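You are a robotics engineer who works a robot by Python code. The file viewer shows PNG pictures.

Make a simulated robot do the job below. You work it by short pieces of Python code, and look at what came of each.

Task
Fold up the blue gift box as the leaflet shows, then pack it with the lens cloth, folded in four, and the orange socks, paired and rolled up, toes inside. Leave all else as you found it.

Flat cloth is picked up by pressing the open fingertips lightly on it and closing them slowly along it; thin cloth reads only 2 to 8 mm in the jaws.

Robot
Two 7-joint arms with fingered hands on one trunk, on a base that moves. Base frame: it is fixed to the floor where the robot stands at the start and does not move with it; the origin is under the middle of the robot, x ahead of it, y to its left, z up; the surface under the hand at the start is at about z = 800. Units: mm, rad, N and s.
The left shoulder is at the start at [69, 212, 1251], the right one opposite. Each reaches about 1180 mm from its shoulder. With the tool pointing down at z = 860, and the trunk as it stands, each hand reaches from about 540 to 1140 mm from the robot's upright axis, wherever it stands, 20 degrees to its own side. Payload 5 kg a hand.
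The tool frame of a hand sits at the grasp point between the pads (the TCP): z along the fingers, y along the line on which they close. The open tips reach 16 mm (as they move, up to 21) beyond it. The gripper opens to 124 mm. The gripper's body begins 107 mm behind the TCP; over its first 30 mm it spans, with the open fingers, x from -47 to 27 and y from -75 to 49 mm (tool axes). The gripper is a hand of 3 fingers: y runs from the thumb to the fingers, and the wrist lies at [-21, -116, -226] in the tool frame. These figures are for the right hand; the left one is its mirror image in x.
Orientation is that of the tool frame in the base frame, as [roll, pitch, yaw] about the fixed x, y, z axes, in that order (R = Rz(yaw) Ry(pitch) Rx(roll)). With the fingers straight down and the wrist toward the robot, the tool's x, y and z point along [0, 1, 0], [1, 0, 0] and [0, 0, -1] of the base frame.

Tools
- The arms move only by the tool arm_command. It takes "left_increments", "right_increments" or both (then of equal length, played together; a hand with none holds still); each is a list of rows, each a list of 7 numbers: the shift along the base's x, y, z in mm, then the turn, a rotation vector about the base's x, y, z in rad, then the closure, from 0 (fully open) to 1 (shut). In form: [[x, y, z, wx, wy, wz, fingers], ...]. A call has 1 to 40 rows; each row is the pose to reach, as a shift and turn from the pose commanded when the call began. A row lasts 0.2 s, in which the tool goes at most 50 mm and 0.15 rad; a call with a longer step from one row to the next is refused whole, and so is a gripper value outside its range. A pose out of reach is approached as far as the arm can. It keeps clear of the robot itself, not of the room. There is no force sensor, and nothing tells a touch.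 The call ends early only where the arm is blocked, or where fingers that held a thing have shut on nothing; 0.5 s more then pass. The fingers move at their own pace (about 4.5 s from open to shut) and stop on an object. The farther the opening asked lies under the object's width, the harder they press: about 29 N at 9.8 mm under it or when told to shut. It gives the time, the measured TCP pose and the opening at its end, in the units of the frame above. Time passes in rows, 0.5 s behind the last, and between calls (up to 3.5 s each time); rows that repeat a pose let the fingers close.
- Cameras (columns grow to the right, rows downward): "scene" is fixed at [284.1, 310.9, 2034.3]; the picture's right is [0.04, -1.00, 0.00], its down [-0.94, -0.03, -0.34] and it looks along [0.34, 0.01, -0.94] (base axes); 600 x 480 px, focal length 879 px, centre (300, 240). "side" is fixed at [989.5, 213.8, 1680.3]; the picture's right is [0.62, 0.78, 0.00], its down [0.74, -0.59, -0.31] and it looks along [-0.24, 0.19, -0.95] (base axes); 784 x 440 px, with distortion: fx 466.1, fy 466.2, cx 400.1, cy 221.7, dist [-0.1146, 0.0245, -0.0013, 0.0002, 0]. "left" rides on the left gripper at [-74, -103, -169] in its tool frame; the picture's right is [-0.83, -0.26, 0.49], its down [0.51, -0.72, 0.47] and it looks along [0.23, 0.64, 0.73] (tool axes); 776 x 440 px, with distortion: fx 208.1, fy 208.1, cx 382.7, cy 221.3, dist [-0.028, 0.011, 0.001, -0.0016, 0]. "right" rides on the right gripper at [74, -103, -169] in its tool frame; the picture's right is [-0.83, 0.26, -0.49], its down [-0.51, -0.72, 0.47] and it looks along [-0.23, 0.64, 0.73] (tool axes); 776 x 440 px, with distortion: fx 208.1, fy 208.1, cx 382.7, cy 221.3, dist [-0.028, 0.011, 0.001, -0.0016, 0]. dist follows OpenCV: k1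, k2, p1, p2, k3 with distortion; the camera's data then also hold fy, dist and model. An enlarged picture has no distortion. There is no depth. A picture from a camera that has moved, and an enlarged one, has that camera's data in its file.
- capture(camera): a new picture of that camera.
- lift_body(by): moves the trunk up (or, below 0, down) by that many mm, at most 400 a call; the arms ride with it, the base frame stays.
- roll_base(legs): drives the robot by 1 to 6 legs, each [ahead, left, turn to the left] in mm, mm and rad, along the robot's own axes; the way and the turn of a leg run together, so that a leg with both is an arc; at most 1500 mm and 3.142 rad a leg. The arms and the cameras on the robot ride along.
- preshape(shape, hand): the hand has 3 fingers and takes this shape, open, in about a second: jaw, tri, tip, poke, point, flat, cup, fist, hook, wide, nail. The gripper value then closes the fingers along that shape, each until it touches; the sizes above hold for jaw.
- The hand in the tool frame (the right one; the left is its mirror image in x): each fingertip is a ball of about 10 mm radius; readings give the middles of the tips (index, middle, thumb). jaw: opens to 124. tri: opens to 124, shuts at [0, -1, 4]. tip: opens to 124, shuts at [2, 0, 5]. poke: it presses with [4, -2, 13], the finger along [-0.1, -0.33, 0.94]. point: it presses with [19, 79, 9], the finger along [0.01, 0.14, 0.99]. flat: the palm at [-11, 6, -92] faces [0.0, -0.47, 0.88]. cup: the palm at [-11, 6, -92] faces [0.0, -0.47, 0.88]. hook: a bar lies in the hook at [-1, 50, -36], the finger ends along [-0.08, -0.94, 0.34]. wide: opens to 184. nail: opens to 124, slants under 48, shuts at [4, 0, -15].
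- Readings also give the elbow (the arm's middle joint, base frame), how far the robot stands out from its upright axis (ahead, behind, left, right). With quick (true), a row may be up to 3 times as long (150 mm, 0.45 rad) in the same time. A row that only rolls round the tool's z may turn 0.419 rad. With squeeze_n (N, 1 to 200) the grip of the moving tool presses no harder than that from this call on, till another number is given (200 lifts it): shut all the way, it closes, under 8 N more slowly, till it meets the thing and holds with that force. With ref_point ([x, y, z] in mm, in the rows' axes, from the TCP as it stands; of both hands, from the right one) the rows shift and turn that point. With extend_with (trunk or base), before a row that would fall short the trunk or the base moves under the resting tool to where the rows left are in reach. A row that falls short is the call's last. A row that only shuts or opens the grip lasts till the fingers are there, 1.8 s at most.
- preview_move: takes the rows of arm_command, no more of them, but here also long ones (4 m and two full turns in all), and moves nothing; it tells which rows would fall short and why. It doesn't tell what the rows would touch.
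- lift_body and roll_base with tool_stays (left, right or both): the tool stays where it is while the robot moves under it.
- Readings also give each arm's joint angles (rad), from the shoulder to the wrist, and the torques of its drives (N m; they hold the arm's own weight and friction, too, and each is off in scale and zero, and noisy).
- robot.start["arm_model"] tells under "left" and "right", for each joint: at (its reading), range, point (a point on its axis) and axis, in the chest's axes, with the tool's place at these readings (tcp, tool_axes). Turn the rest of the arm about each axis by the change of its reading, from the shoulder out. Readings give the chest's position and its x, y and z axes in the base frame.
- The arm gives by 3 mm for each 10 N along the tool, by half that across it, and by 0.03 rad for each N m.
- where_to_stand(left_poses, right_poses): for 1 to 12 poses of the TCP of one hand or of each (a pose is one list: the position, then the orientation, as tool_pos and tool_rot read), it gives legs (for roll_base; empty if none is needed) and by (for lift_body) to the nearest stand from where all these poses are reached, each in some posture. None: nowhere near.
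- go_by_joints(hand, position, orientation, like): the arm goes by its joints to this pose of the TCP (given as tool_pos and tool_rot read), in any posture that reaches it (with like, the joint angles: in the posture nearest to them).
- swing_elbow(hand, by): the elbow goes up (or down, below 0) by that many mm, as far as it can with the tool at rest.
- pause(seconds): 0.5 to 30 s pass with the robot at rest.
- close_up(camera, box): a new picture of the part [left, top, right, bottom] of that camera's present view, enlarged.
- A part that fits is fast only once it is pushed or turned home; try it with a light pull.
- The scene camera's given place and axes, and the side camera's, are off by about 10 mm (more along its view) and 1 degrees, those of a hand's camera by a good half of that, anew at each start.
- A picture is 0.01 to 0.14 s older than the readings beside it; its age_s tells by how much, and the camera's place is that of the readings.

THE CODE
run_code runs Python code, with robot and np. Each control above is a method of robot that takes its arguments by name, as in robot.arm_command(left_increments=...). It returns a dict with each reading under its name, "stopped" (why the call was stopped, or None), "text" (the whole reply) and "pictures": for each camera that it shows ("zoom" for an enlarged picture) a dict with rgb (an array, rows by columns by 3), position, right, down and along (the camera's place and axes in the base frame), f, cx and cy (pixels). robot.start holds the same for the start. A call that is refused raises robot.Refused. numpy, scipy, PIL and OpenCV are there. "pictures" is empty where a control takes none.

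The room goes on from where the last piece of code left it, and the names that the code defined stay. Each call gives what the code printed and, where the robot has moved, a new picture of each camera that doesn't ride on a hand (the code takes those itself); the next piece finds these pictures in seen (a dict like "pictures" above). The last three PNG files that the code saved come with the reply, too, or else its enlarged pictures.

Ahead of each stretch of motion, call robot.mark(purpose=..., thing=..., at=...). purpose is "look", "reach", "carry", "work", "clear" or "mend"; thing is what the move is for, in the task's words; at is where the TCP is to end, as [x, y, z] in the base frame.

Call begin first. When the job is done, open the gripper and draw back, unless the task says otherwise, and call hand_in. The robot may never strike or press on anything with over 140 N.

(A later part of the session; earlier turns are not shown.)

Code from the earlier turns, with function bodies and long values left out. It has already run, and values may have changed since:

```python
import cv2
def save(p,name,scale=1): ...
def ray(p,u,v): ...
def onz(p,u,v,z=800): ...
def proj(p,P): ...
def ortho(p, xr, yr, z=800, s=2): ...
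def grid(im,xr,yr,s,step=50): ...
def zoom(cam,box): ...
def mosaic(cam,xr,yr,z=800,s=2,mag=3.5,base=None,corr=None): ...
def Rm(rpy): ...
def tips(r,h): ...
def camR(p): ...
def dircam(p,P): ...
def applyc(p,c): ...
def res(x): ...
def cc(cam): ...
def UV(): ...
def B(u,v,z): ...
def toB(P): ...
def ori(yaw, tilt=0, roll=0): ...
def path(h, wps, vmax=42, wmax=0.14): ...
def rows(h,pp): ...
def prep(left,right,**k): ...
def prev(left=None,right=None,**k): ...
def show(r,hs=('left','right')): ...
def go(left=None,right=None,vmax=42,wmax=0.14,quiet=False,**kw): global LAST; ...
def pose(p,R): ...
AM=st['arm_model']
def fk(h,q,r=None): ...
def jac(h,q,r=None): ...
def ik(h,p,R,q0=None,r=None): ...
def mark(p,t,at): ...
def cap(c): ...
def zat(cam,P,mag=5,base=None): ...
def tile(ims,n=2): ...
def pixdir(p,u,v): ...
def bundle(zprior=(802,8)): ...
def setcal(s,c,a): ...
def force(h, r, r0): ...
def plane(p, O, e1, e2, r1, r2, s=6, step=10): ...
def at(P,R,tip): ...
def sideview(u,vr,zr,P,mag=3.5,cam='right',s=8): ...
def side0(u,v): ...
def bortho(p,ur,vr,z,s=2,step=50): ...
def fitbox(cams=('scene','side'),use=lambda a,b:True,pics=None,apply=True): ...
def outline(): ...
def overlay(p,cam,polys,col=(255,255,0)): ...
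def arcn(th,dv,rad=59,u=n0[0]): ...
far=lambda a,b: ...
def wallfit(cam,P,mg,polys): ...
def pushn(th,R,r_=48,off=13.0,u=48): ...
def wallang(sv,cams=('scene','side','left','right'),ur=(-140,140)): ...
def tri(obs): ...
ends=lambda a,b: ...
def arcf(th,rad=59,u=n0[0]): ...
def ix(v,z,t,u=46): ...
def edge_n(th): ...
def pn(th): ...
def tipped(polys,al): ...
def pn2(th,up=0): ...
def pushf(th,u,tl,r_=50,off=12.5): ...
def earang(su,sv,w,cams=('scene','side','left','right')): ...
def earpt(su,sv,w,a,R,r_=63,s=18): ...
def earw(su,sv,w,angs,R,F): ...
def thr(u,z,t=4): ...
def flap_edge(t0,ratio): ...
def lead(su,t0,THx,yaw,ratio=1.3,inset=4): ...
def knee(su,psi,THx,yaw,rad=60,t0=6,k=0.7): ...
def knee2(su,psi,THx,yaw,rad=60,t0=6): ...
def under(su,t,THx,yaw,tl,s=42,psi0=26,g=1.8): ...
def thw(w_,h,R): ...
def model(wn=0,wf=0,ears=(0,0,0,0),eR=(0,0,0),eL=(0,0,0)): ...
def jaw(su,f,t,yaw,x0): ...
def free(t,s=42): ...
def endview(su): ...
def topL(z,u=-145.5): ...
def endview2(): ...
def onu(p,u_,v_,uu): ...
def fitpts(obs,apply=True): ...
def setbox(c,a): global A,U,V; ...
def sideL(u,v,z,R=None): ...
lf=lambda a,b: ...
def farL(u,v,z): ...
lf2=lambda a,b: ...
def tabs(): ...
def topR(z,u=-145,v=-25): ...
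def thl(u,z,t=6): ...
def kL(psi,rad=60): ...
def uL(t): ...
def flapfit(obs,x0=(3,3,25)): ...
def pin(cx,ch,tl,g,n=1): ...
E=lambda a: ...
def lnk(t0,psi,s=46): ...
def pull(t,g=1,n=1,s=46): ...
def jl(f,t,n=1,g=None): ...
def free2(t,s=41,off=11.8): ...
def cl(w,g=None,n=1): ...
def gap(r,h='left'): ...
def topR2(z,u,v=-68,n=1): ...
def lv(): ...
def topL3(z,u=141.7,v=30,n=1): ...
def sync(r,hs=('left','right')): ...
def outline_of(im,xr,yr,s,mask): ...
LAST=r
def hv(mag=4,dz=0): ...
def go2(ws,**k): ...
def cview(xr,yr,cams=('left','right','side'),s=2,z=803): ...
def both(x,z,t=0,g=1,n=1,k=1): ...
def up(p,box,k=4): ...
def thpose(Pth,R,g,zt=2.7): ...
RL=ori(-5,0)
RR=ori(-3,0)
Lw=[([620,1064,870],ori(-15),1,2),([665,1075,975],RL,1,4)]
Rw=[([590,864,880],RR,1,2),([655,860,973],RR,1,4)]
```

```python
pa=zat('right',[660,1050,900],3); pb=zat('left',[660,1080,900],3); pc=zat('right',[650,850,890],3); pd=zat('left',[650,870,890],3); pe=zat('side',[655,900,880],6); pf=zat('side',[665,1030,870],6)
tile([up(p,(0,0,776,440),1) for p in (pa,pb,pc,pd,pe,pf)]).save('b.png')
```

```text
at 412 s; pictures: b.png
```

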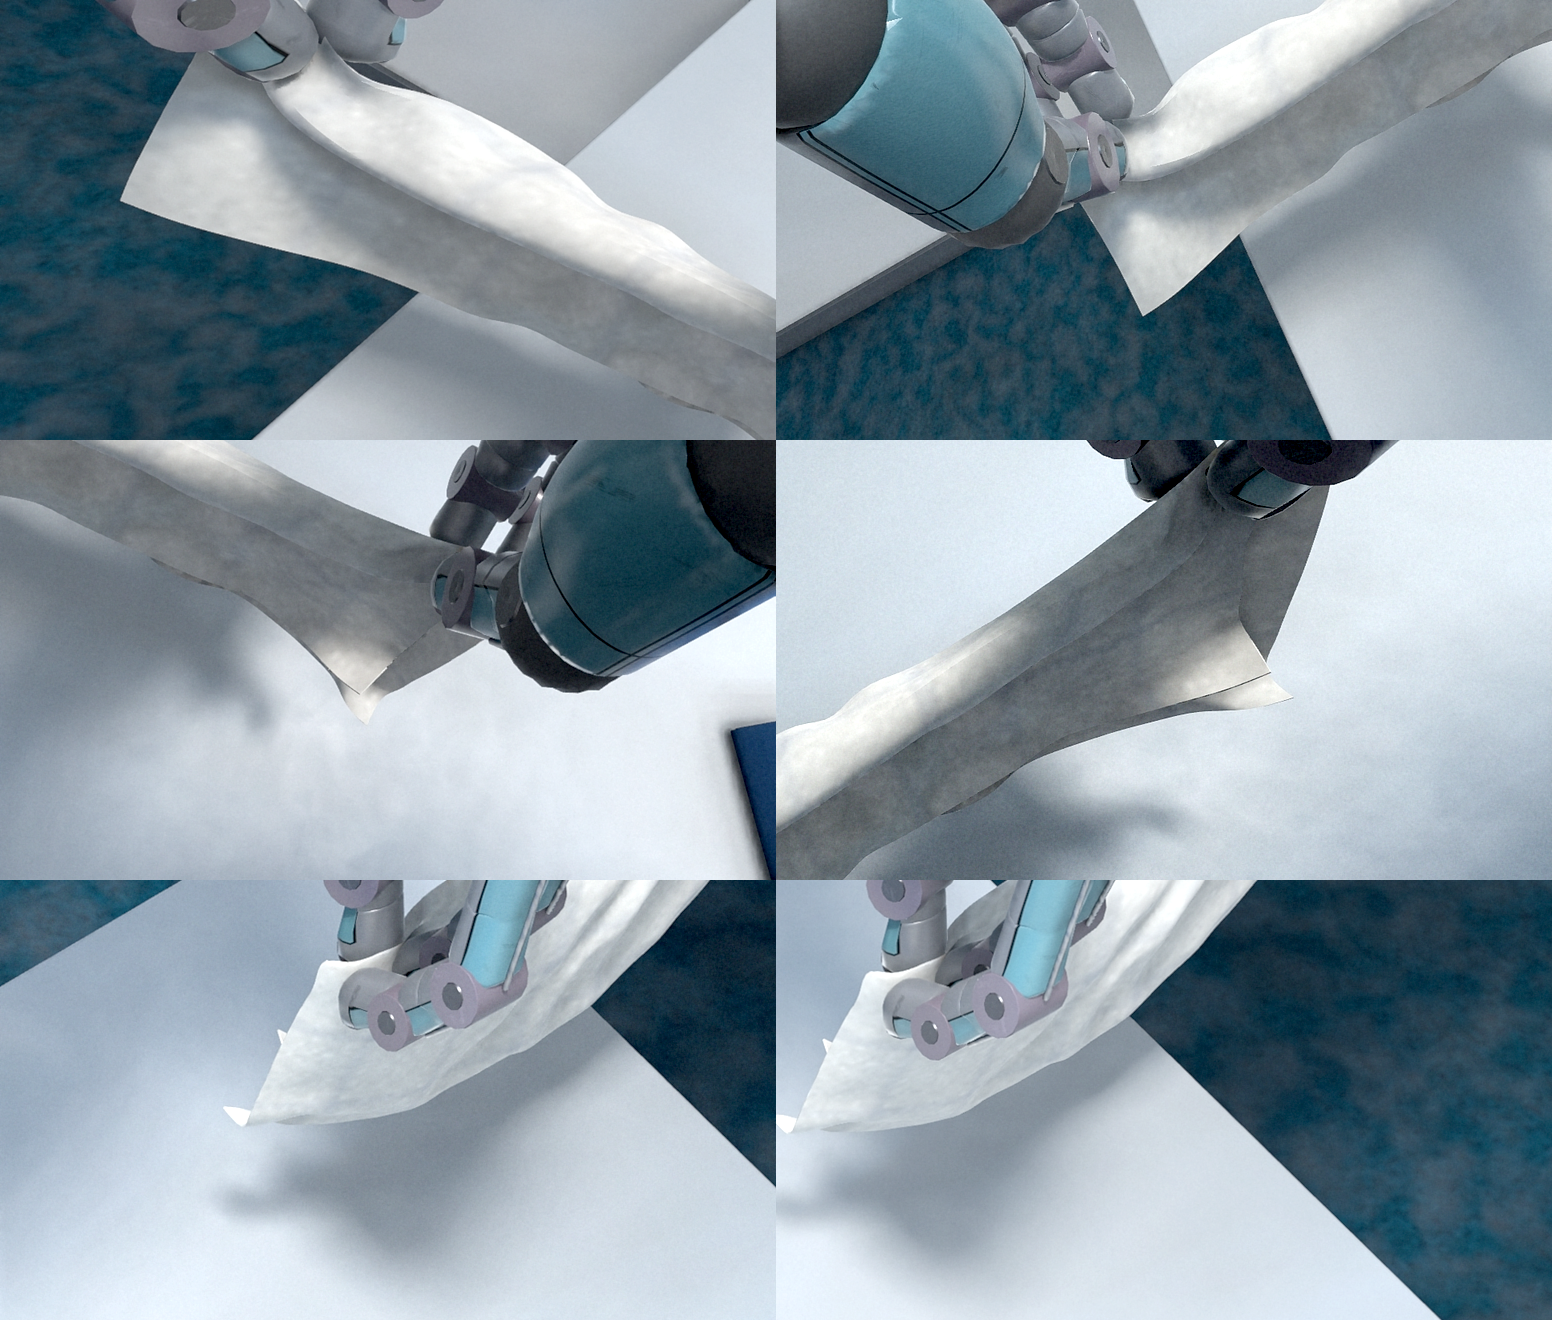

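```python
cR,cL,cS=cc('right'),cc('left'),cc('side')
print('near L',tri([(cR(pa),121,201),(cL(pb),1143-776,316)]))
print('near R',tri([(cR(pc),361,694-440),(cL(pd),1271-776,673-440),(cS(pe),279,1030-880)]))
print('far R',tri([(cR(pc),367,725-440),(cL(pd),1294-776,698-440),(cS(pe),224,1107-880)]))
print('far R top',tri([(cS(pe),328,961-880),(cL(pd),1330-776,480-440)]))
```

```text
near L (array([ 635.343, 1108.14 ,  887.914]), [1.5, 1.5])
near R (array([624.28 , 863.366, 908.021]), [2.9, 2.5, 0.8])
far R (array([623.061, 847.264, 876.704]), [3.1, 2.5, 1.1])
far R top (array([638.742, 849.925, 965.218]), [0.8, 0.8])
at 412 s; pictures: none, as the robot has not moved
```

```python
def two(ws):
    L=[([x+4,1077,z+1.5],ori(-5,t),g,n) for x,z,t,g,n in ws]; R_=[([x-6,860,z],ori(-3,t),g,n) for x,z,t,g,n in ws]
    return dict(left=L,right=R_)
ws=[(575,930,0,1,3),(578,905,-3,1,2),(600,878,-8,1,2),(650,840,-18,1,3),(685,824,-25,1,2)]
prev(**two(ws))
```

```text
12 rows: every row is in reach
left fingertips at the last pose, as now bent (base frame): [[697.0, 1067.0, 817.0], [697.0, 1091.0, 820.0], [684.0, 1076.0, 827.0]]
right fingertips at the last pose, as now bent (base frame): [[689.0, 868.0, 816.0], [688.0, 843.0, 817.0], [673.0, 861.0, 826.0]]
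at 412 s; pictures: scene, side
```

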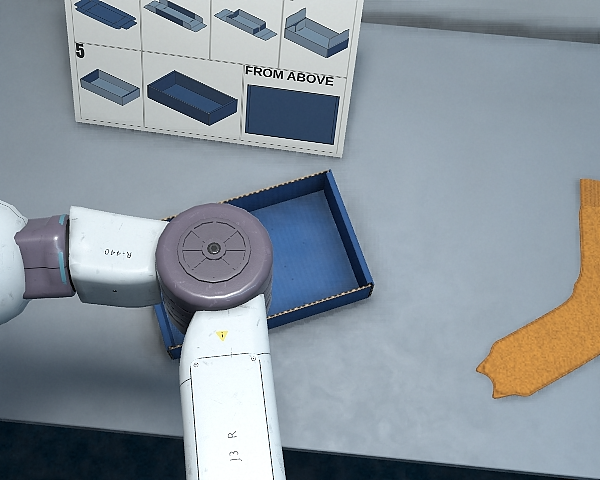

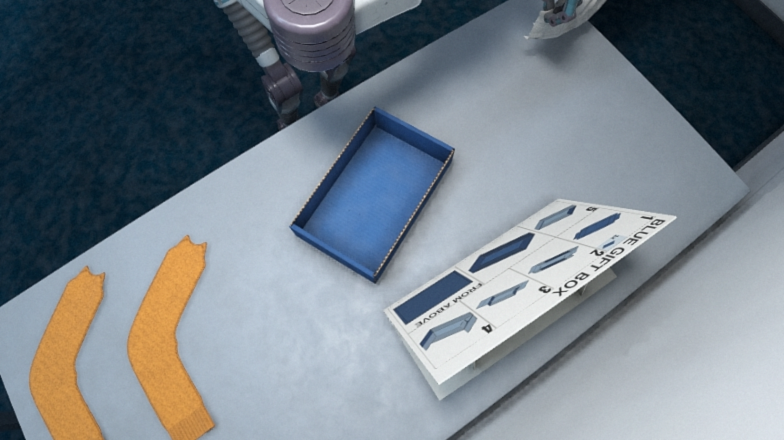

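```python
def two(ws):
    L=[([x+4,1072,z+1.5],ori(-5,t),g,n) for x,z,t,g,n in ws]; R_=[([x-6,855,z],ori(-3,t),g,n) for x,z,t,g,n in ws]
    return dict(left=L,right=R_)
mark('work','lens cloth: lay the doubled strip flat',[689,1072,826])
r=go(**two(ws))
cview((520,730),(810,1130),s=2)
tile([zat('right',[630,960,810],2),zat('side',[630,940,810],4),zat('left',[630,960,810],2)]).save('b.png')
```

```text
t 415.6
left [689.3, 1070.7, 825.0] err [ 0.3 -1.3 -0.5] [-0.002 -0.004  0.   ] w 5.8 tips [[-7.5, 11.8, 4.0], [15.2, 8.0, 2.0], [-0.3, -5.7, 1.3]] 
   q [-0.525, 2.559, -0.106, 1.573, -0.264, 0.333, 2.719] tau [36.92, 11.38, 2.43, -9.88, -0.76, -0.41, -0.02]
right [680.1, 854.1, 823.7] err [ 1.1 -0.9 -0.3] [-0.    -0.002 -0.001] w 8.1 tips [[8.7, 11.2, 4.2], [-16.0, 11.0, 3.8], [2.4, -7.4, 0.3]] 
   q [1.7, -0.063, -1.518, 1.283, 1.026, -1.511, 1.412] tau [42.12, -8.09, 16.15, 5.45, -0.37, 0.25, 0.03]
at 416 s; pictures: scene, side, a.png, b.png
```

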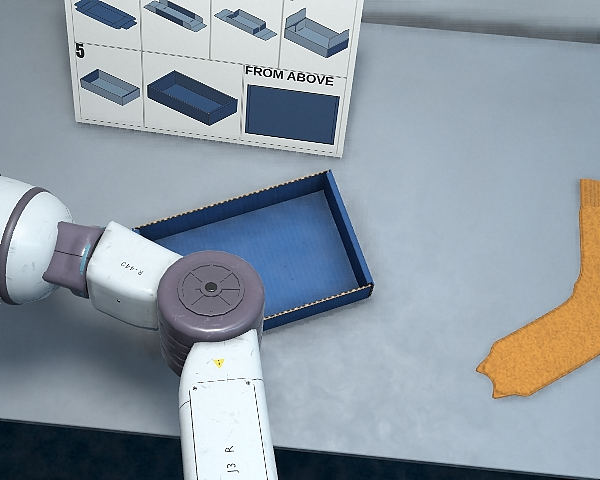

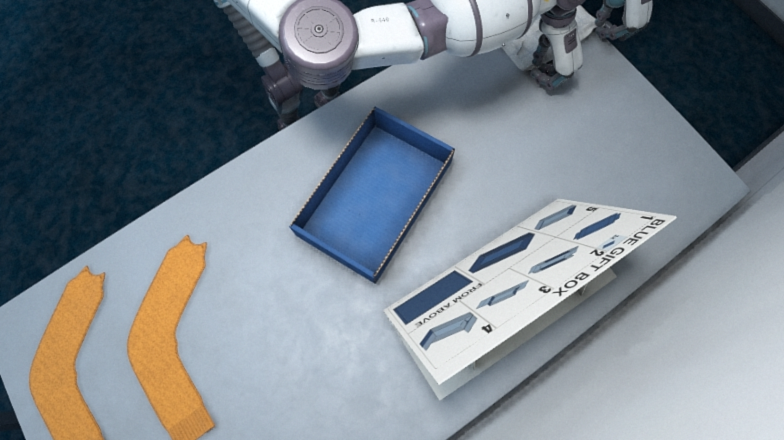

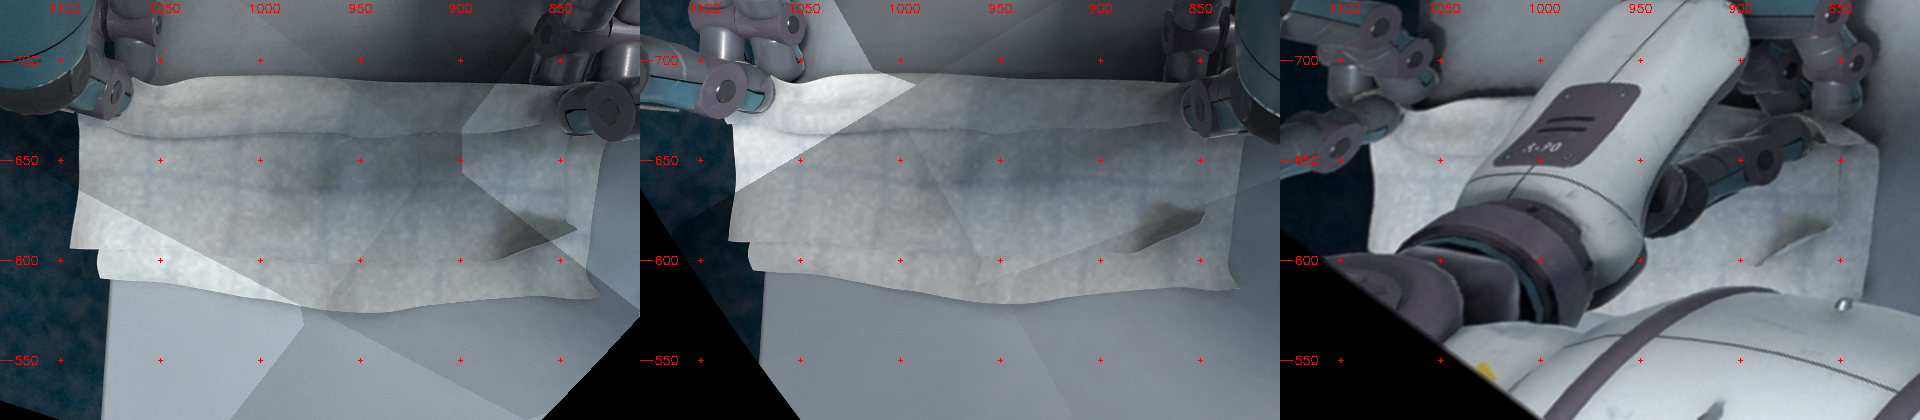

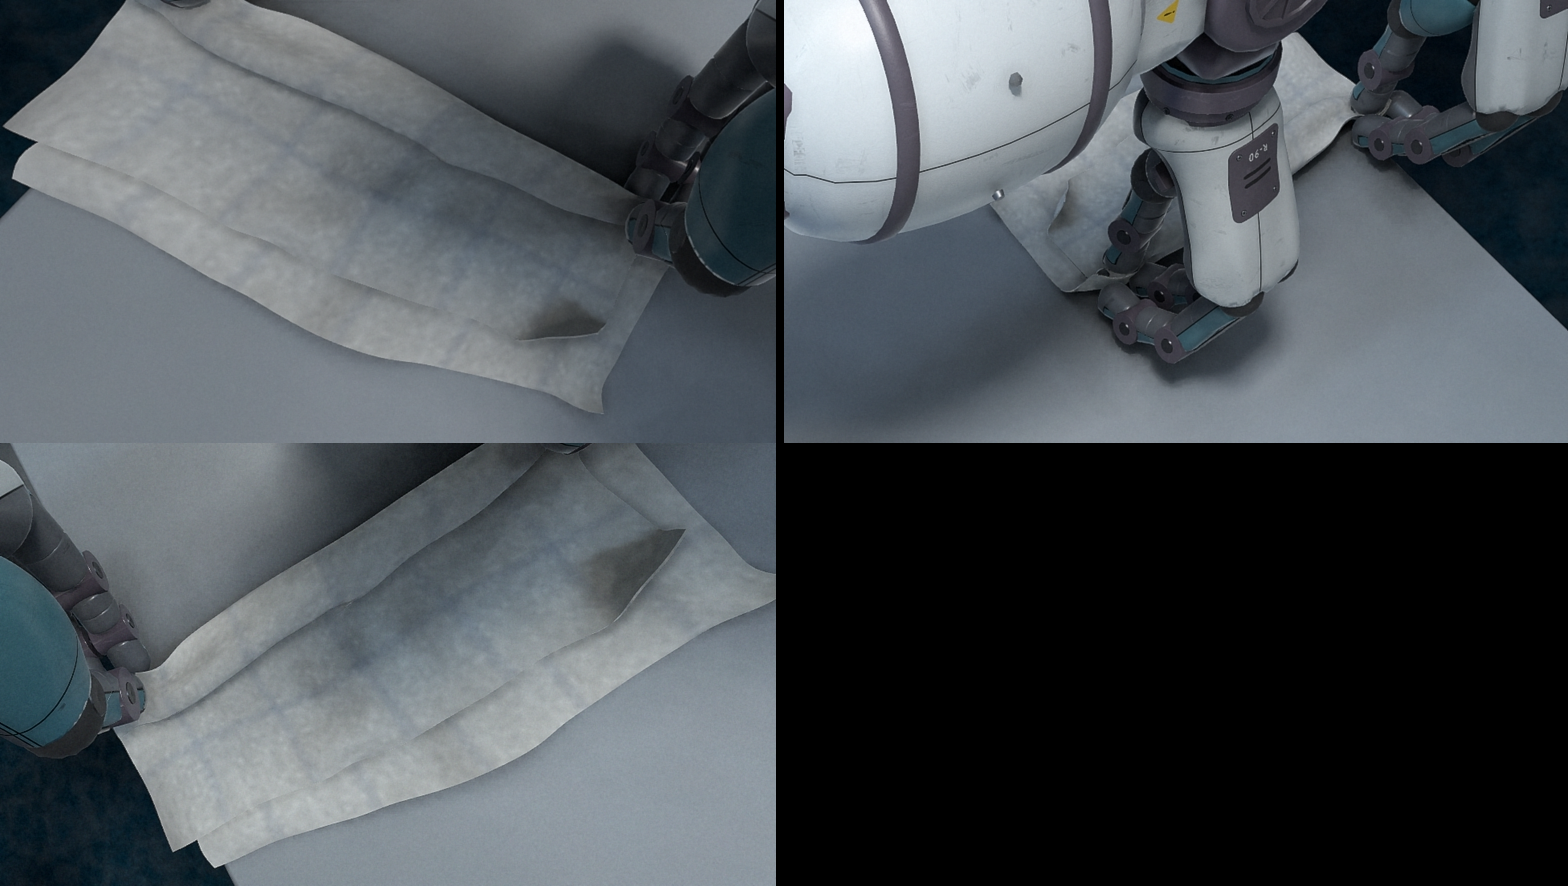

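```python
Rl=ori(-5,-25); Rr=ori(-3,-25)
pl_=np.array([695,1085,826.]); pr_=np.array([685,868,824.5])
mark('work','lens cloth: slide its end over the table edge',pl_)
L=[(pl_,Rl,1,2)]; R_=[(pr_,Rr,1,2)]
for g in (0.93,0.87,0.81,0.76):
    L.append((pl_-Rl[:,1]*62*(1-g)+[(1-g)*50,0,0],Rl,g,1)); R_.append((pr_-Rr[:,1]*62*(1-g)+[(1-g)*50,0,0],Rr,g,1))
r=go(left=L,right=R_,quiet=True)
mark('clear','lens cloth',[680,1130,890])
r=go(left=[([708,1088,856],ori(-5,-20),0.7,1),([700,1105,885],ori(-20,-5),0.62,2),([670,1135,885],ori(-45,15),0.6,3)],
     right=[([698,866,856],ori(-3,-20),0.74,1),([700,840,895],ori(5,-8),0.74,2),([705,760,930],ori(25,0),0.74,3)])
cview((520,740),(810,1140),s=2)
tile([zat('right',[630,980,810],3),zat('side',[630,960,810],4),zat('left',[630,1060,810],2.5)]).save('b.png')
```

```text
t 420.3
left [670.7, 1134.4, 885.5] err [ 0.7 -0.6  0.5] [ 0.003 -0.001 -0.003] w 47.8 tips [[-8.6, 34.5, 5.2], [16.2, 34.3, 4.4], [1.2, -35.0, 3.2]] 
   q [-0.49, 1.717, 0.464, 1.515, -0.353, 0.674, 1.604] tau [22.17, 23.35, 14.42, -3.36, 0.21, -0.02, 0.13]
right [706.1, 758.9, 930.5] err [ 1.1 -1.1  0.5] [ 0.004 -0.002 -0.003] w 30.2 tips [[9.1, 25.5, 5.3], [-16.4, 26.5, 5.0], [-0.1, -26.5, 3.6]] 
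   q [1.859, 0.271, -1.58, 1.785, 0.805, -1.269, 1.189] tau [41.56, -3.17, 18.87, 2.99, -0.84, 0.55, 0.03]
at 420 s; pictures: scene, side, a.png, b.png
```

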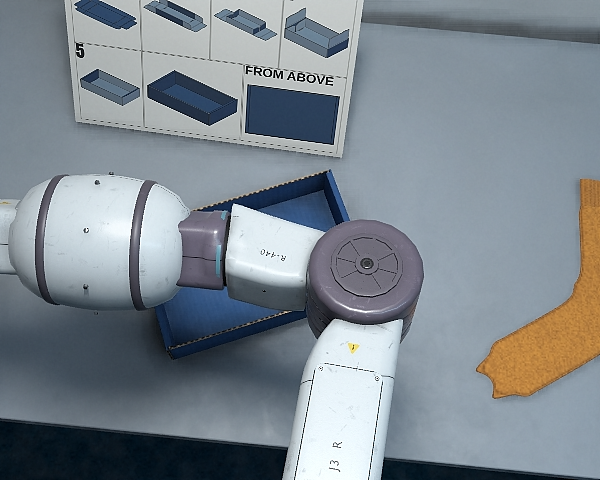

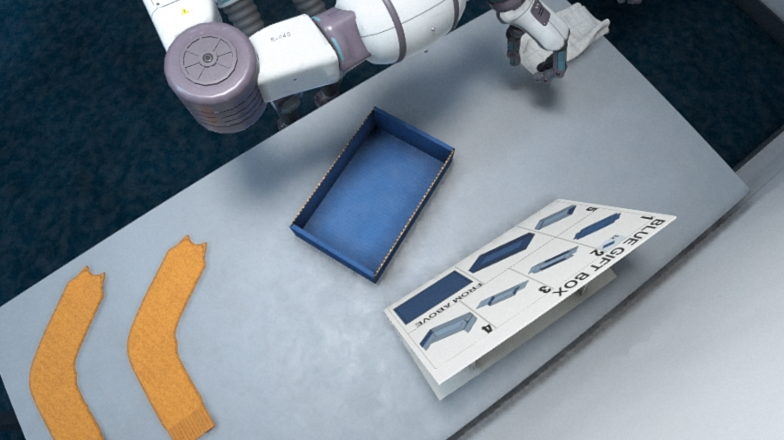

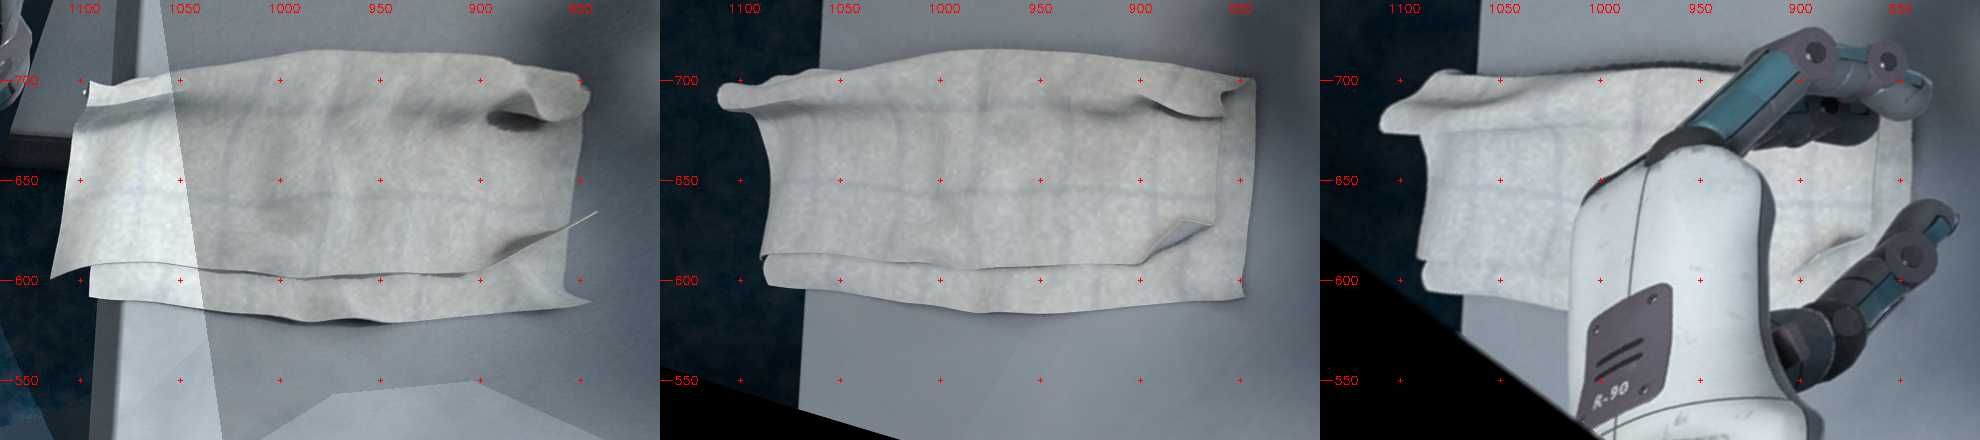

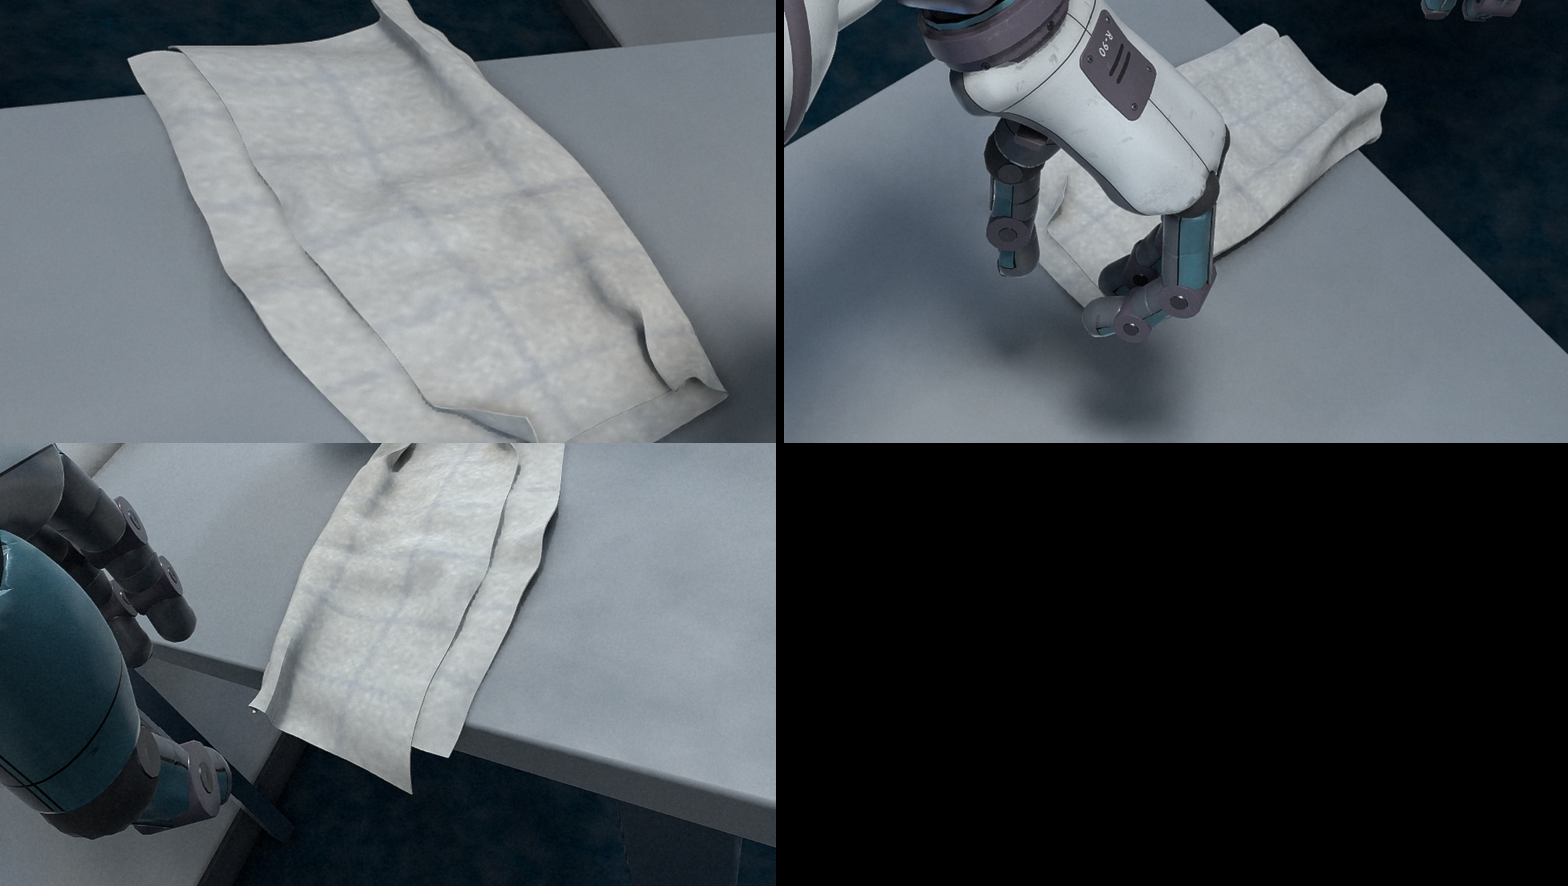

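```python
for yaw,t in ((-93,60),(-85,60),(-85,70),(-78,70)):
    R=ori(yaw,t); print(yaw,t)
    prev(left=[([655,1135,830],ori(yaw+15,t-15),0.7),([648,1112,795],R,0.7),([648,1088,803],R,0.7)])
dB=np.array([19+110,552+110,0])
def bz(u,z,v=0): return np.array(B(u,v,z))+dB
yb=-69.5
prev(left=[([650,1000,1080],ori(-85,0),1),(bz(0,1080),ori(yb,0),1),(bz(125,940),ori(yb,10),1),(bz(60,900),ori(yb,-15),1),(bz(-5,828),ori(yb,-30),1)],vmax=100,wmax=0.3)
```

```text
-93 60
10 rows: left hand would fall short: row 7, 8, 9, 10 (row 7: joint 1 at its end (1 is at the shoulder); short by 15.0 mm and 0.14 rad; the last pose is in reach with the trunk moved by -200.0 mm; with extend_with the robot looks for a place from which the rows are in reach)
left fingertips at the last pose, as now bent (base frame): [[638.0, 1066.0, 830.0], [663.0, 1065.0, 830.0], [650.0, 1101.0, 771.0]]
-85 60
9 rows: left hand would fall short: row 6, 7, 8, 9 (row 6: joint 1 at its end (1 is at the shoulder); short by 8.0 mm and 0.07 rad; another posture of the arm reaches the last pose; with extend_with the robot looks for a place from which the rows are in reach)
left fingertips at the last pose, as now bent (base frame): [[641.0, 1065.0, 830.0], [666.0, 1067.0, 830.0], [648.0, 1101.0, 771.0]]
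-85 70
10 rows: left hand would fall short: row 6, 7, 8, 9, 10 (row 6: joint 1 at its end (1 is at the shoulder); short by 5.0 mm and 0.07 rad; the last pose is in reach with the trunk moved by -150.0 mm; with extend_with the robot looks for a place from which the rows are in reach)
left fingertips at the last pose, as now bent (base frame): [[641.0, 1070.0, 833.0], [666.0, 1072.0, 833.0], [649.0, 1095.0, 769.0]]
-78 70
10 rows: left hand would fall short: row 7, 8, 9, 10 (row 7: joint 1 at its end (1 is at the shoulder); short by 14.0 mm and 0.122 rad; another posture of the arm reaches the last pose; with extend_with the robot looks for a place from which the rows are in reach)
left fingertips at the last pose, as now bent (base frame): [[643.0, 1069.0, 833.0], [668.0, 1074.0, 833.0], [648.0, 1095.0, 769.0]]
10 rows: every row is in reach
left fingertips at the last pose, as now bent (base frame): [[828.0, 1010.0, 807.0], [852.0, 1019.0, 807.0], [817.0, 1069.0, 842.0]]
at 420 s; pictures: scene, side
```

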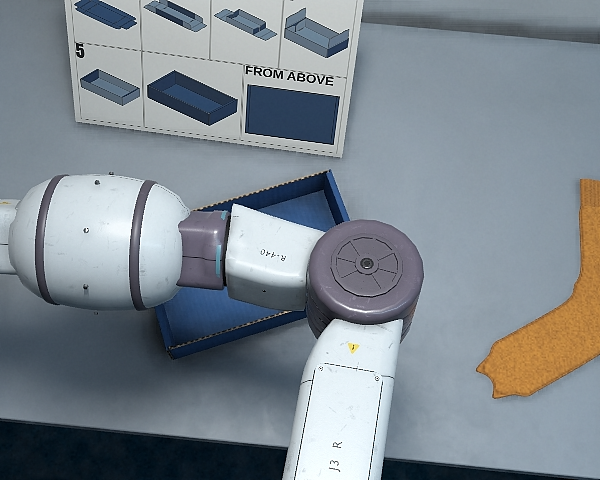

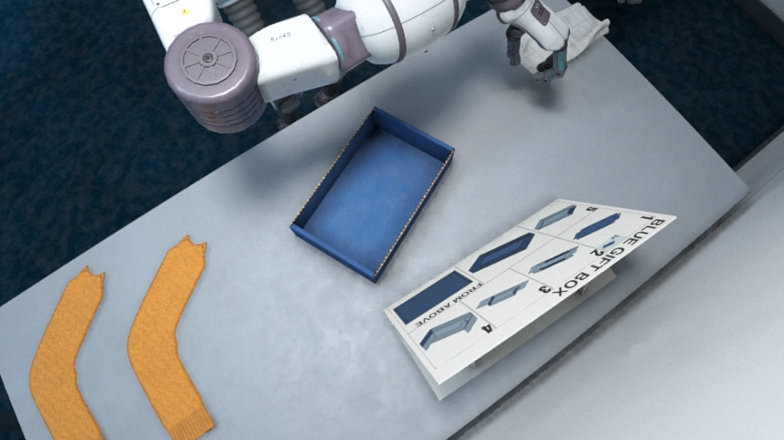

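```python
rng=np.random.default_rng(0); rg=np.array(AM['left']['range'])
for yaw,t,roll in ((-90,60,0),(-88,52,0),(-85,60,0)):
    R=ori(yaw,t,roll); sols=[]
    for i in range(25):
        q0=rng.uniform(rg[:,0],rg[:,1]) if i else np.array(LAST['left_joint angles'])
        q,e=ik('left',np.array([648,1092,800.]),R,q0)
        if e<2: sols.append((np.abs(q-LAST['left_joint angles']).sum(),q))
    print(yaw,t,len(sols))
    for d,q in sorted(sols,key=lambda a:a[0])[:4]: print('  ',q.round(2),fk('left',q)[2][3].round())
for yaw,t in ((-90,45),(-90,50),(-85,52),(-80,55)):
    R=ori(yaw,t); print(yaw,t)
    prev(left=[([655,1135,830],ori(yaw+15,t-15),0.7),([648,1112,802],R,0.7),([648,1088,806],R,0.7)])
```

```text
-90 60 0
-88 52 10
   [ 1.21  0.88 -0.86  0.52 -0.48  1.99  1.12] [ 324. 1119. 1030.]
   [ 1.21  0.88 -0.86  0.52 -0.48  1.99  1.12] [ 324. 1119. 1030.]
   [ 1.21  0.88 -0.86  0.51 -0.48  1.99  1.12] [ 324. 1119. 1030.]
   [ 1.21  0.88 -0.86  0.51  2.66 -1.99 -2.02] [ 324. 1119. 1030.]
-85 60 0
-90 45
9 rows: left hand would fall short: row 8, 9 (row 8: joint 1 at its end (1 is at the shoulder); short by 13.0 mm and 0.14 rad; another posture of the arm reaches the last pose; with extend_with the robot looks for a place from which the rows are in reach)
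left fingertips at the last pose, as now bent (base frame): [[640.0, 1060.0, 826.0], [665.0, 1060.0, 826.0], [650.0, 1109.0, 778.0]]
-90 50
9 rows: left hand would fall short: row 7, 8, 9 (row 7: joint 1 at its end (1 is at the shoulder); short by 9.0 mm and 0.087 rad; another posture of the arm reaches the last pose; with extend_with the robot looks for a place from which the rows are in reach)
left fingertips at the last pose, as now bent (base frame): [[640.0, 1061.0, 829.0], [665.0, 1061.0, 829.0], [650.0, 1107.0, 777.0]]
-85 52
9 rows: left hand would fall short: row 7, 8, 9 (row 7: joint 1 at its end (1 is at the shoulder); short by 8.0 mm and 0.07 rad; another posture of the arm reaches the last pose; with extend_with the robot looks for a place from which the rows are in reach)
left fingertips at the last pose, as now bent (base frame): [[642.0, 1062.0, 830.0], [667.0, 1064.0, 830.0], [648.0, 1106.0, 776.0]]
-80 55
8 rows: left hand would fall short: row 6, 7, 8 (row 6: joint 1 at its end (1 is at the shoulder); short by 6.0 mm and 0.07 rad; another posture of the arm reaches the last pose; with extend_with the robot looks for a place from which the rows are in reach)
left fingertips at the last pose, as now bent (base frame): [[644.0, 1062.0, 831.0], [668.0, 1067.0, 831.0], [647.0, 1104.0, 775.0]]
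at 420 s; pictures: scene, side
```

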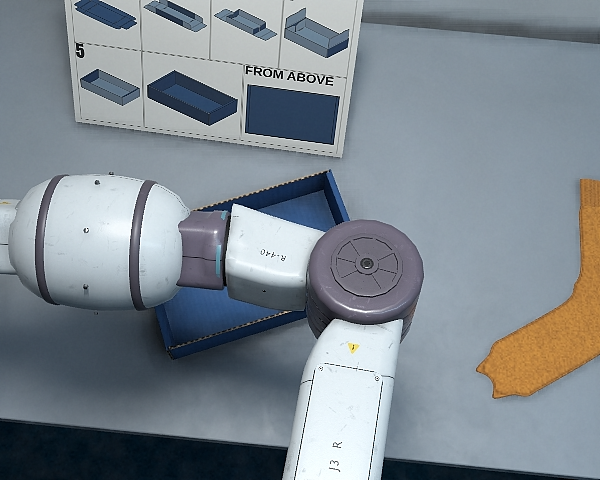

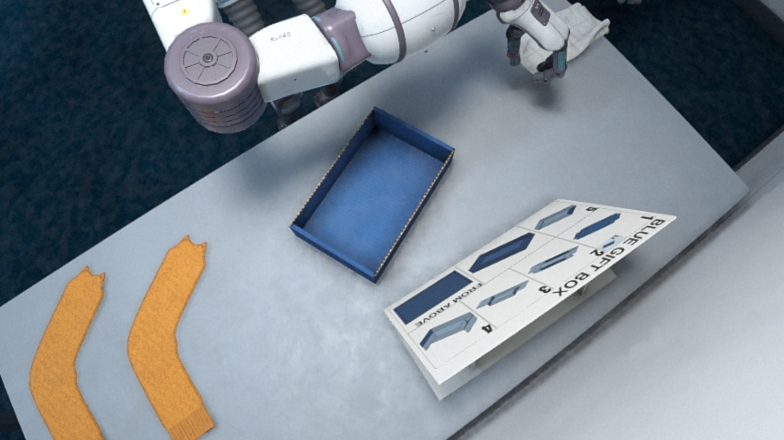

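```python
for dy in (150,220,300):
    d=np.array([0,-dy,0]); R=ori(-92,62); print(dy)
    prev(left=[(d+[670,1135,885],ori(-45,15),0.6),(d+[655,1135,830],ori(-78,45),0.7),(d+[648,1112,795],R,0.7),(d+[648,1088,803],R,0.7),(d+[648,1080,830],R,0.7),(d+[648,980,1080],ori(-85,0),0.7)])
```

```text
150
23 rows: left hand would fall short: row 13, 14 (row 13: joint 1 at its end (1 is at the shoulder); short by 15.0 mm and 0.122 rad; another posture of the arm reaches the last pose; with extend_with the robot looks for a place from which the rows are in reach)
left fingertips at the last pose, as now bent (base frame): [[643.0, 794.0, 1075.0], [667.0, 797.0, 1075.0], [646.0, 864.0, 1076.0]]
220
25 rows: left hand would fall short: row 15, 24, 25 (row 15: joint 1, 2 at its end (1 is at the shoulder); short by 6.0 mm and 0.052 rad; the last pose is in reach with the trunk moved by 50.0 mm; with extend_with the robot looks for a place from which the rows are in reach)
left fingertips at the last pose, as now bent (base frame): [[643.0, 724.0, 1075.0], [667.0, 727.0, 1075.0], [646.0, 794.0, 1076.0]]
300
27 rows: left hand would fall short: row 24, 25, 26, 27 (row 24: the arm would meet the other arm; short by 6.0 mm and 0.017 rad; the last pose is in reach with the trunk moved by -100.0 mm; with extend_with the robot looks for a place from which the rows are in reach)
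left fingertips at the last pose, as now bent (base frame): [[643.0, 644.0, 1075.0], [667.0, 647.0, 1075.0], [646.0, 714.0, 1076.0]]
at 420 s; pictures: scene, side
```

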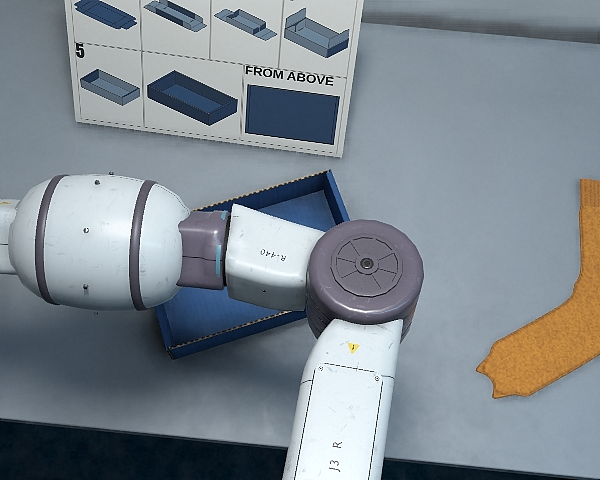

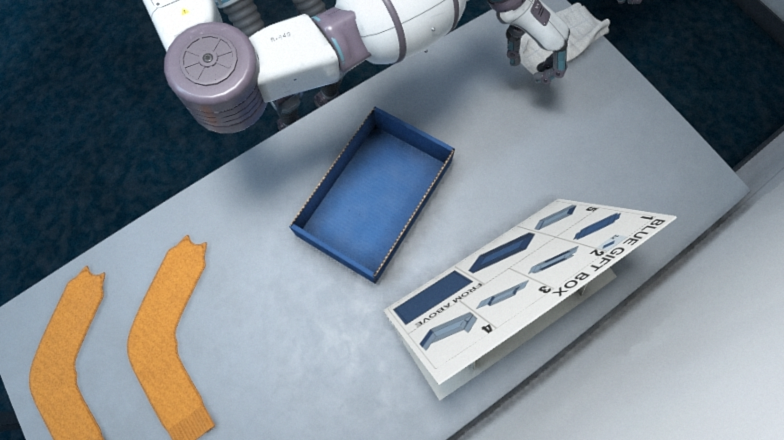

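```python
pr=cap('right'); pl=cap('left'); tile([pr,pl]).save('a.png')
```

```text
at 420 s; pictures: a.png
```

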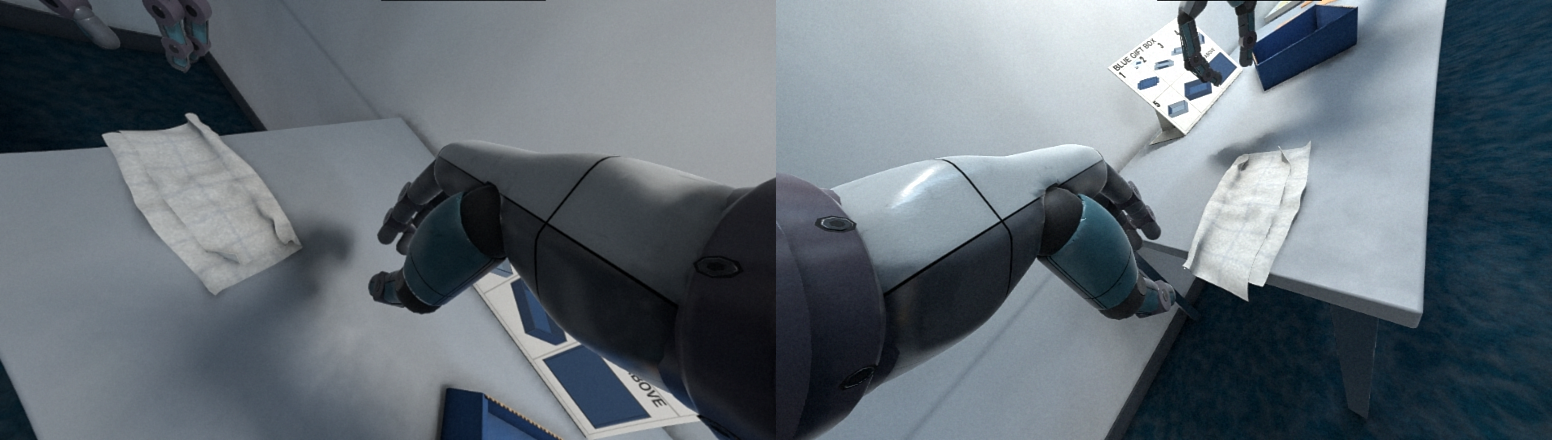

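```python
print(onz(cR(pr),203,55,0),onz(cR(pr),5,28,0),onz(cL(pl),1367-776,415,0))
print(LAST['stands out'])
```

```text
[1311.602 2555.412    0.   ] [ 626.471 2549.61     0.   ] [ 511.415 1059.764    0.   ]
[760.0, 260.0, 810.0, 370.0]
at 420 s; pictures: none, as the robot has not moved
```

```python
mark('reach','lens cloth: overhanging end, step into reach',[670,1134,885])
r=robot.roll_base(legs=[[0,290,0]],tool_stays='both'); LAST=r; print(r['text'][:1500]); sync(r)
R=ori(-92,62)
prev(left=[([655,1135,830],ori(-78,45),0.7),([648,1112,795],R,0.7),([648,1088,803],R,0.7),([648,1080,830],R,0.7),([648,1000,1080],ori(-85,0),0.7)])
```

```text
clock: 426.7
left_tool_pos: [672.4, 1127.7, 884.8]
left_tool_rot: [2.883, 0.002, 0.78]
left_width: 47.8
left_shape: jaw
left_fingertips: [[-8.6, 34.5, 5.2], [16.2, 34.3, 4.4], [1.2, -35.0, 3.2]]
left_joint angles: [-0.536, 2.021, 0.424, 2.007, -0.333, 0.033, 1.854]
left_joint torques: [26.69, 14.28, 12.88, -1.0, -0.76, -0.55, 0.23]
left_elbow: [289.0, 1476.0, 1343.8]
right_tool_pos: [706.3, 752.9, 930.5]
right_tool_rot: [3.14, -0.005, 2.0]
right_width: 30.2
right_shape: jaw
right_fingertips: [[9.1, 25.5, 5.3], [-16.4, 26.5, 5.0], [-0.1, -26.5, 3.6]]
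right_joint angles: [1.85, 0.869, -1.571, 2.065, 0.906, -1.065, 0.922]
right_joint torques: [35.3, 0.79, 18.15, 2.9, -0.53, 0.75, 0.07]
right_elbow: [418.0, 286.1, 1191.0]
trunk travel left (down, up): [-444.0, 120.0]
robot x, y, heading: [20.4, 840.7, 0.0]
stands out: [770.0, 260.0, 730.0, 630.0]
chest position: [68.5, 840.0, 1259.0]
chest axes: [[0.8968, 0.0014, -0.4425], [-0.0016, 1.0, -0.0001], [0.4425, 0.0008, 0.8968]]
19 rows: every row is in reach
left fingertips at the last pose, as now bent (base frame): [[642.0, 965.0, 1075.0], [667.0, 968.0, 1075.0], [646.0, 1035.0, 1076.0]]
at 427 s; pictures: scene, side
```

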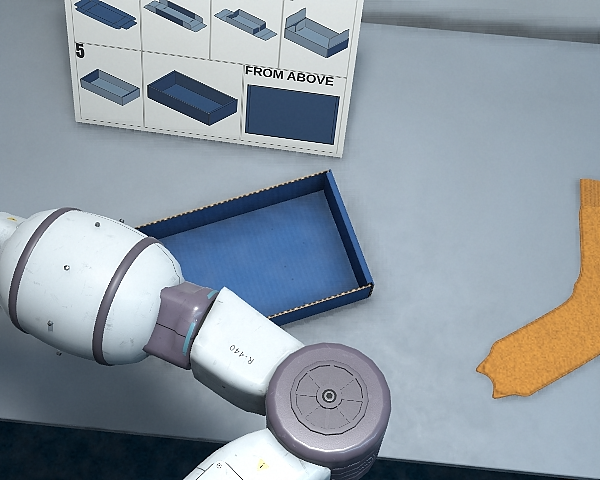

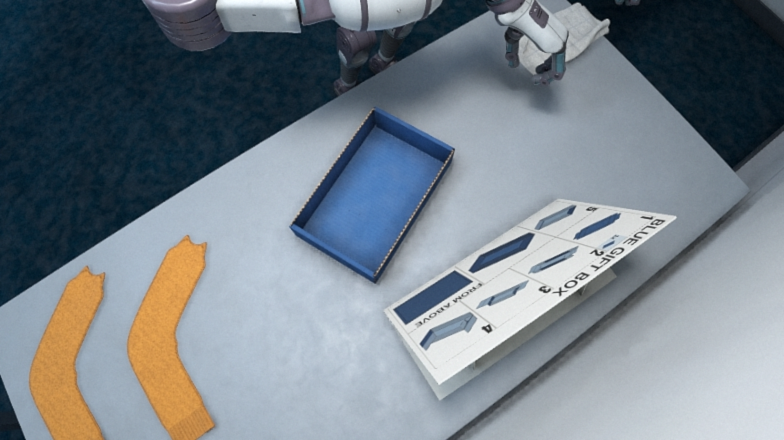

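```python
RG=ori(-92,62)
mark('reach','lens cloth: overhanging end',[648,1116,800])
r=go(left=[([657,1142,838],ori(-78,45),0.7,5),([648,1118,800],RG,0.7,3)],right=[([735,640,965],ori(60),0.72,8)])
print(tips(r,'left'))
pl=zat('left',[650,1085,795],4); pr=zat('right',[650,1090,800],6); ps=zat('side',[650,1080,800],6)
tile([pl,pr,ps,cap('left')]).save('a.png')
```

```text
t 429.9
left [648.3, 1117.2, 799.9] err [ 0.3 -0.8 -0.1] [ 0.003 -0.004 -0.003] w 38.3 tips [[-9.7, 27.9, 4.9], [16.0, 27.9, 5.2], [-0.7, -29.8, 3.0]] 
   q [-1.164, 2.524, 0.23, 1.166, 0.944, 1.784, 0.412] tau [37.65, -3.44, 3.07, -6.78, -0.18, 1.8, 0.1]
right [735.8, 639.5, 964.2] err [ 0.8 -0.5 -0.8] [-0.    -0.003 -0.004] w 33.1 tips [[9.6, 25.8, 5.0], [-15.1, 26.9, 5.1], [-0.3, -27.6, 4.8]] 
   q [1.902, 1.03, -1.539, 1.826, 1.676, -0.888, -0.316] tau [34.88, 0.94, 18.88, 1.77, 0.52, 1.12, 0.1]
[[ 637.853 1100.082  822.134]
 [ 663.525 1098.841  822.095]
 [ 648.146 1128.653  772.217]]
at 430 s; pictures: scene, side, a.png
```

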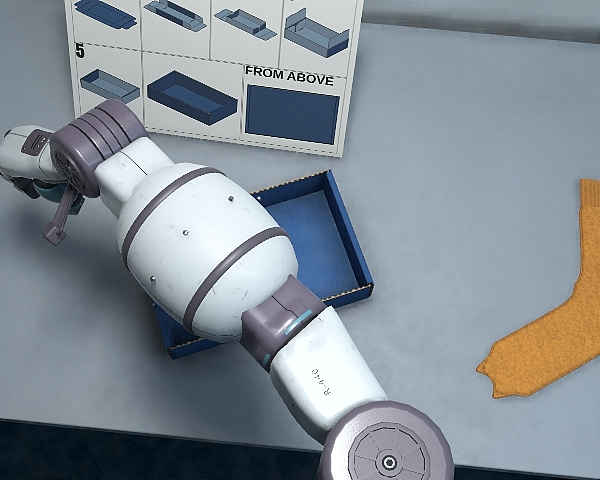

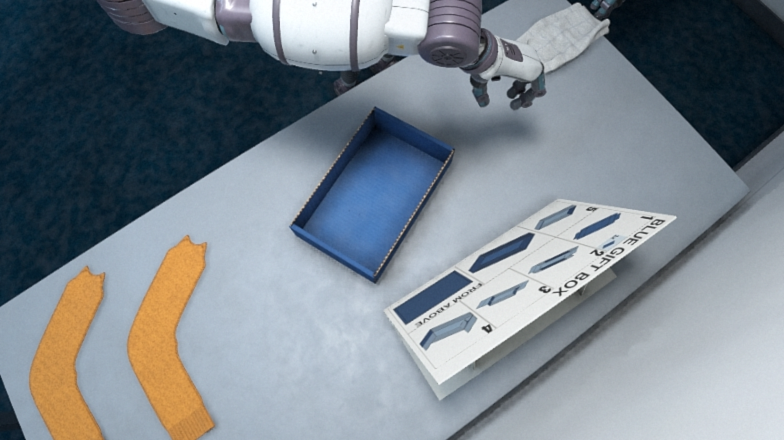

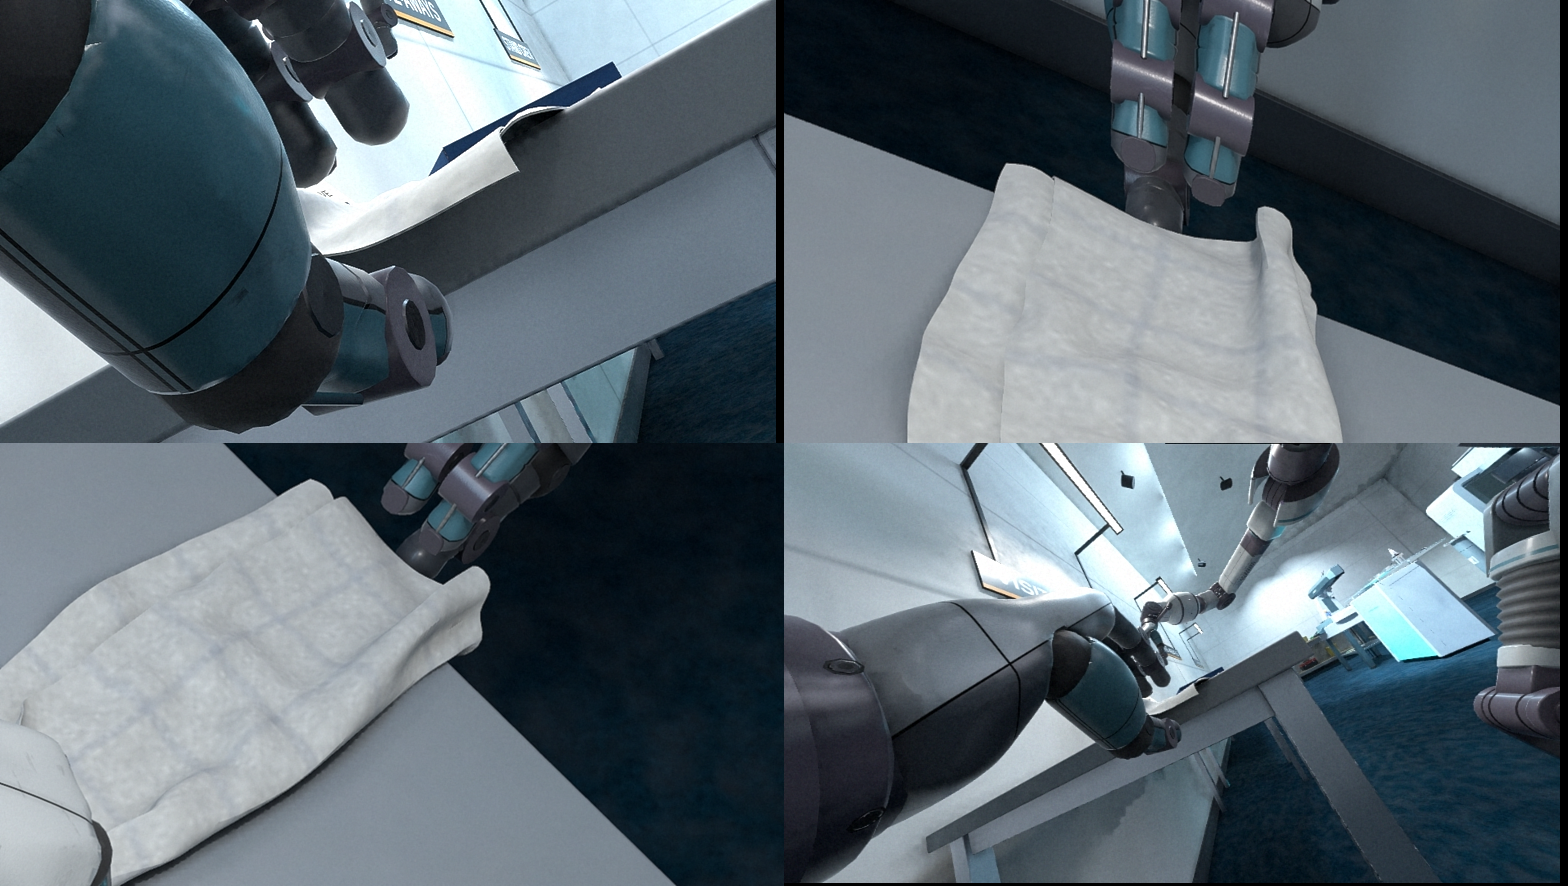

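```python
print('top corner',tri([(cL(pl),518,171),(cS(ps),338,497-443)]))
print('bottom corner',tri([(cL(pl),563,108),(cS(ps),316,481-443)]))
T=tips(LAST,'left')
ims=[]
for p,c in ((pl,cL),(pr,cR),(ps,cS)):
    im=np.ascontiguousarray(p['rgb']).copy(); q=c(p)
    for t in T:
        u=proj(q,t)[0]; rad=10*q['f']/np.linalg.norm(t-q['position']); cv2.circle(im,(int(u[0]),int(u[1])),int(rad),(255,0,0),1)
    for y,col in ((1070,(0,255,0)),(1090,(255,255,0))):
        e=proj(q,[[560,y+5.5,799.3],[740,y-5.5,799.3]]); cv2.line(im,tuple(int(a) for a in e[0]),tuple(int(a) for a in e[1]),col,1)
    ims.append(im)
tile(ims).save('a.png')
```

```text
top corner (array([ 606.323, 1102.595,  789.158]), [1.6, 1.6])
bottom corner (array([ 592.563, 1095.218,  796.624]), [2.5, 2.5])
at 430 s; pictures: a.png
```

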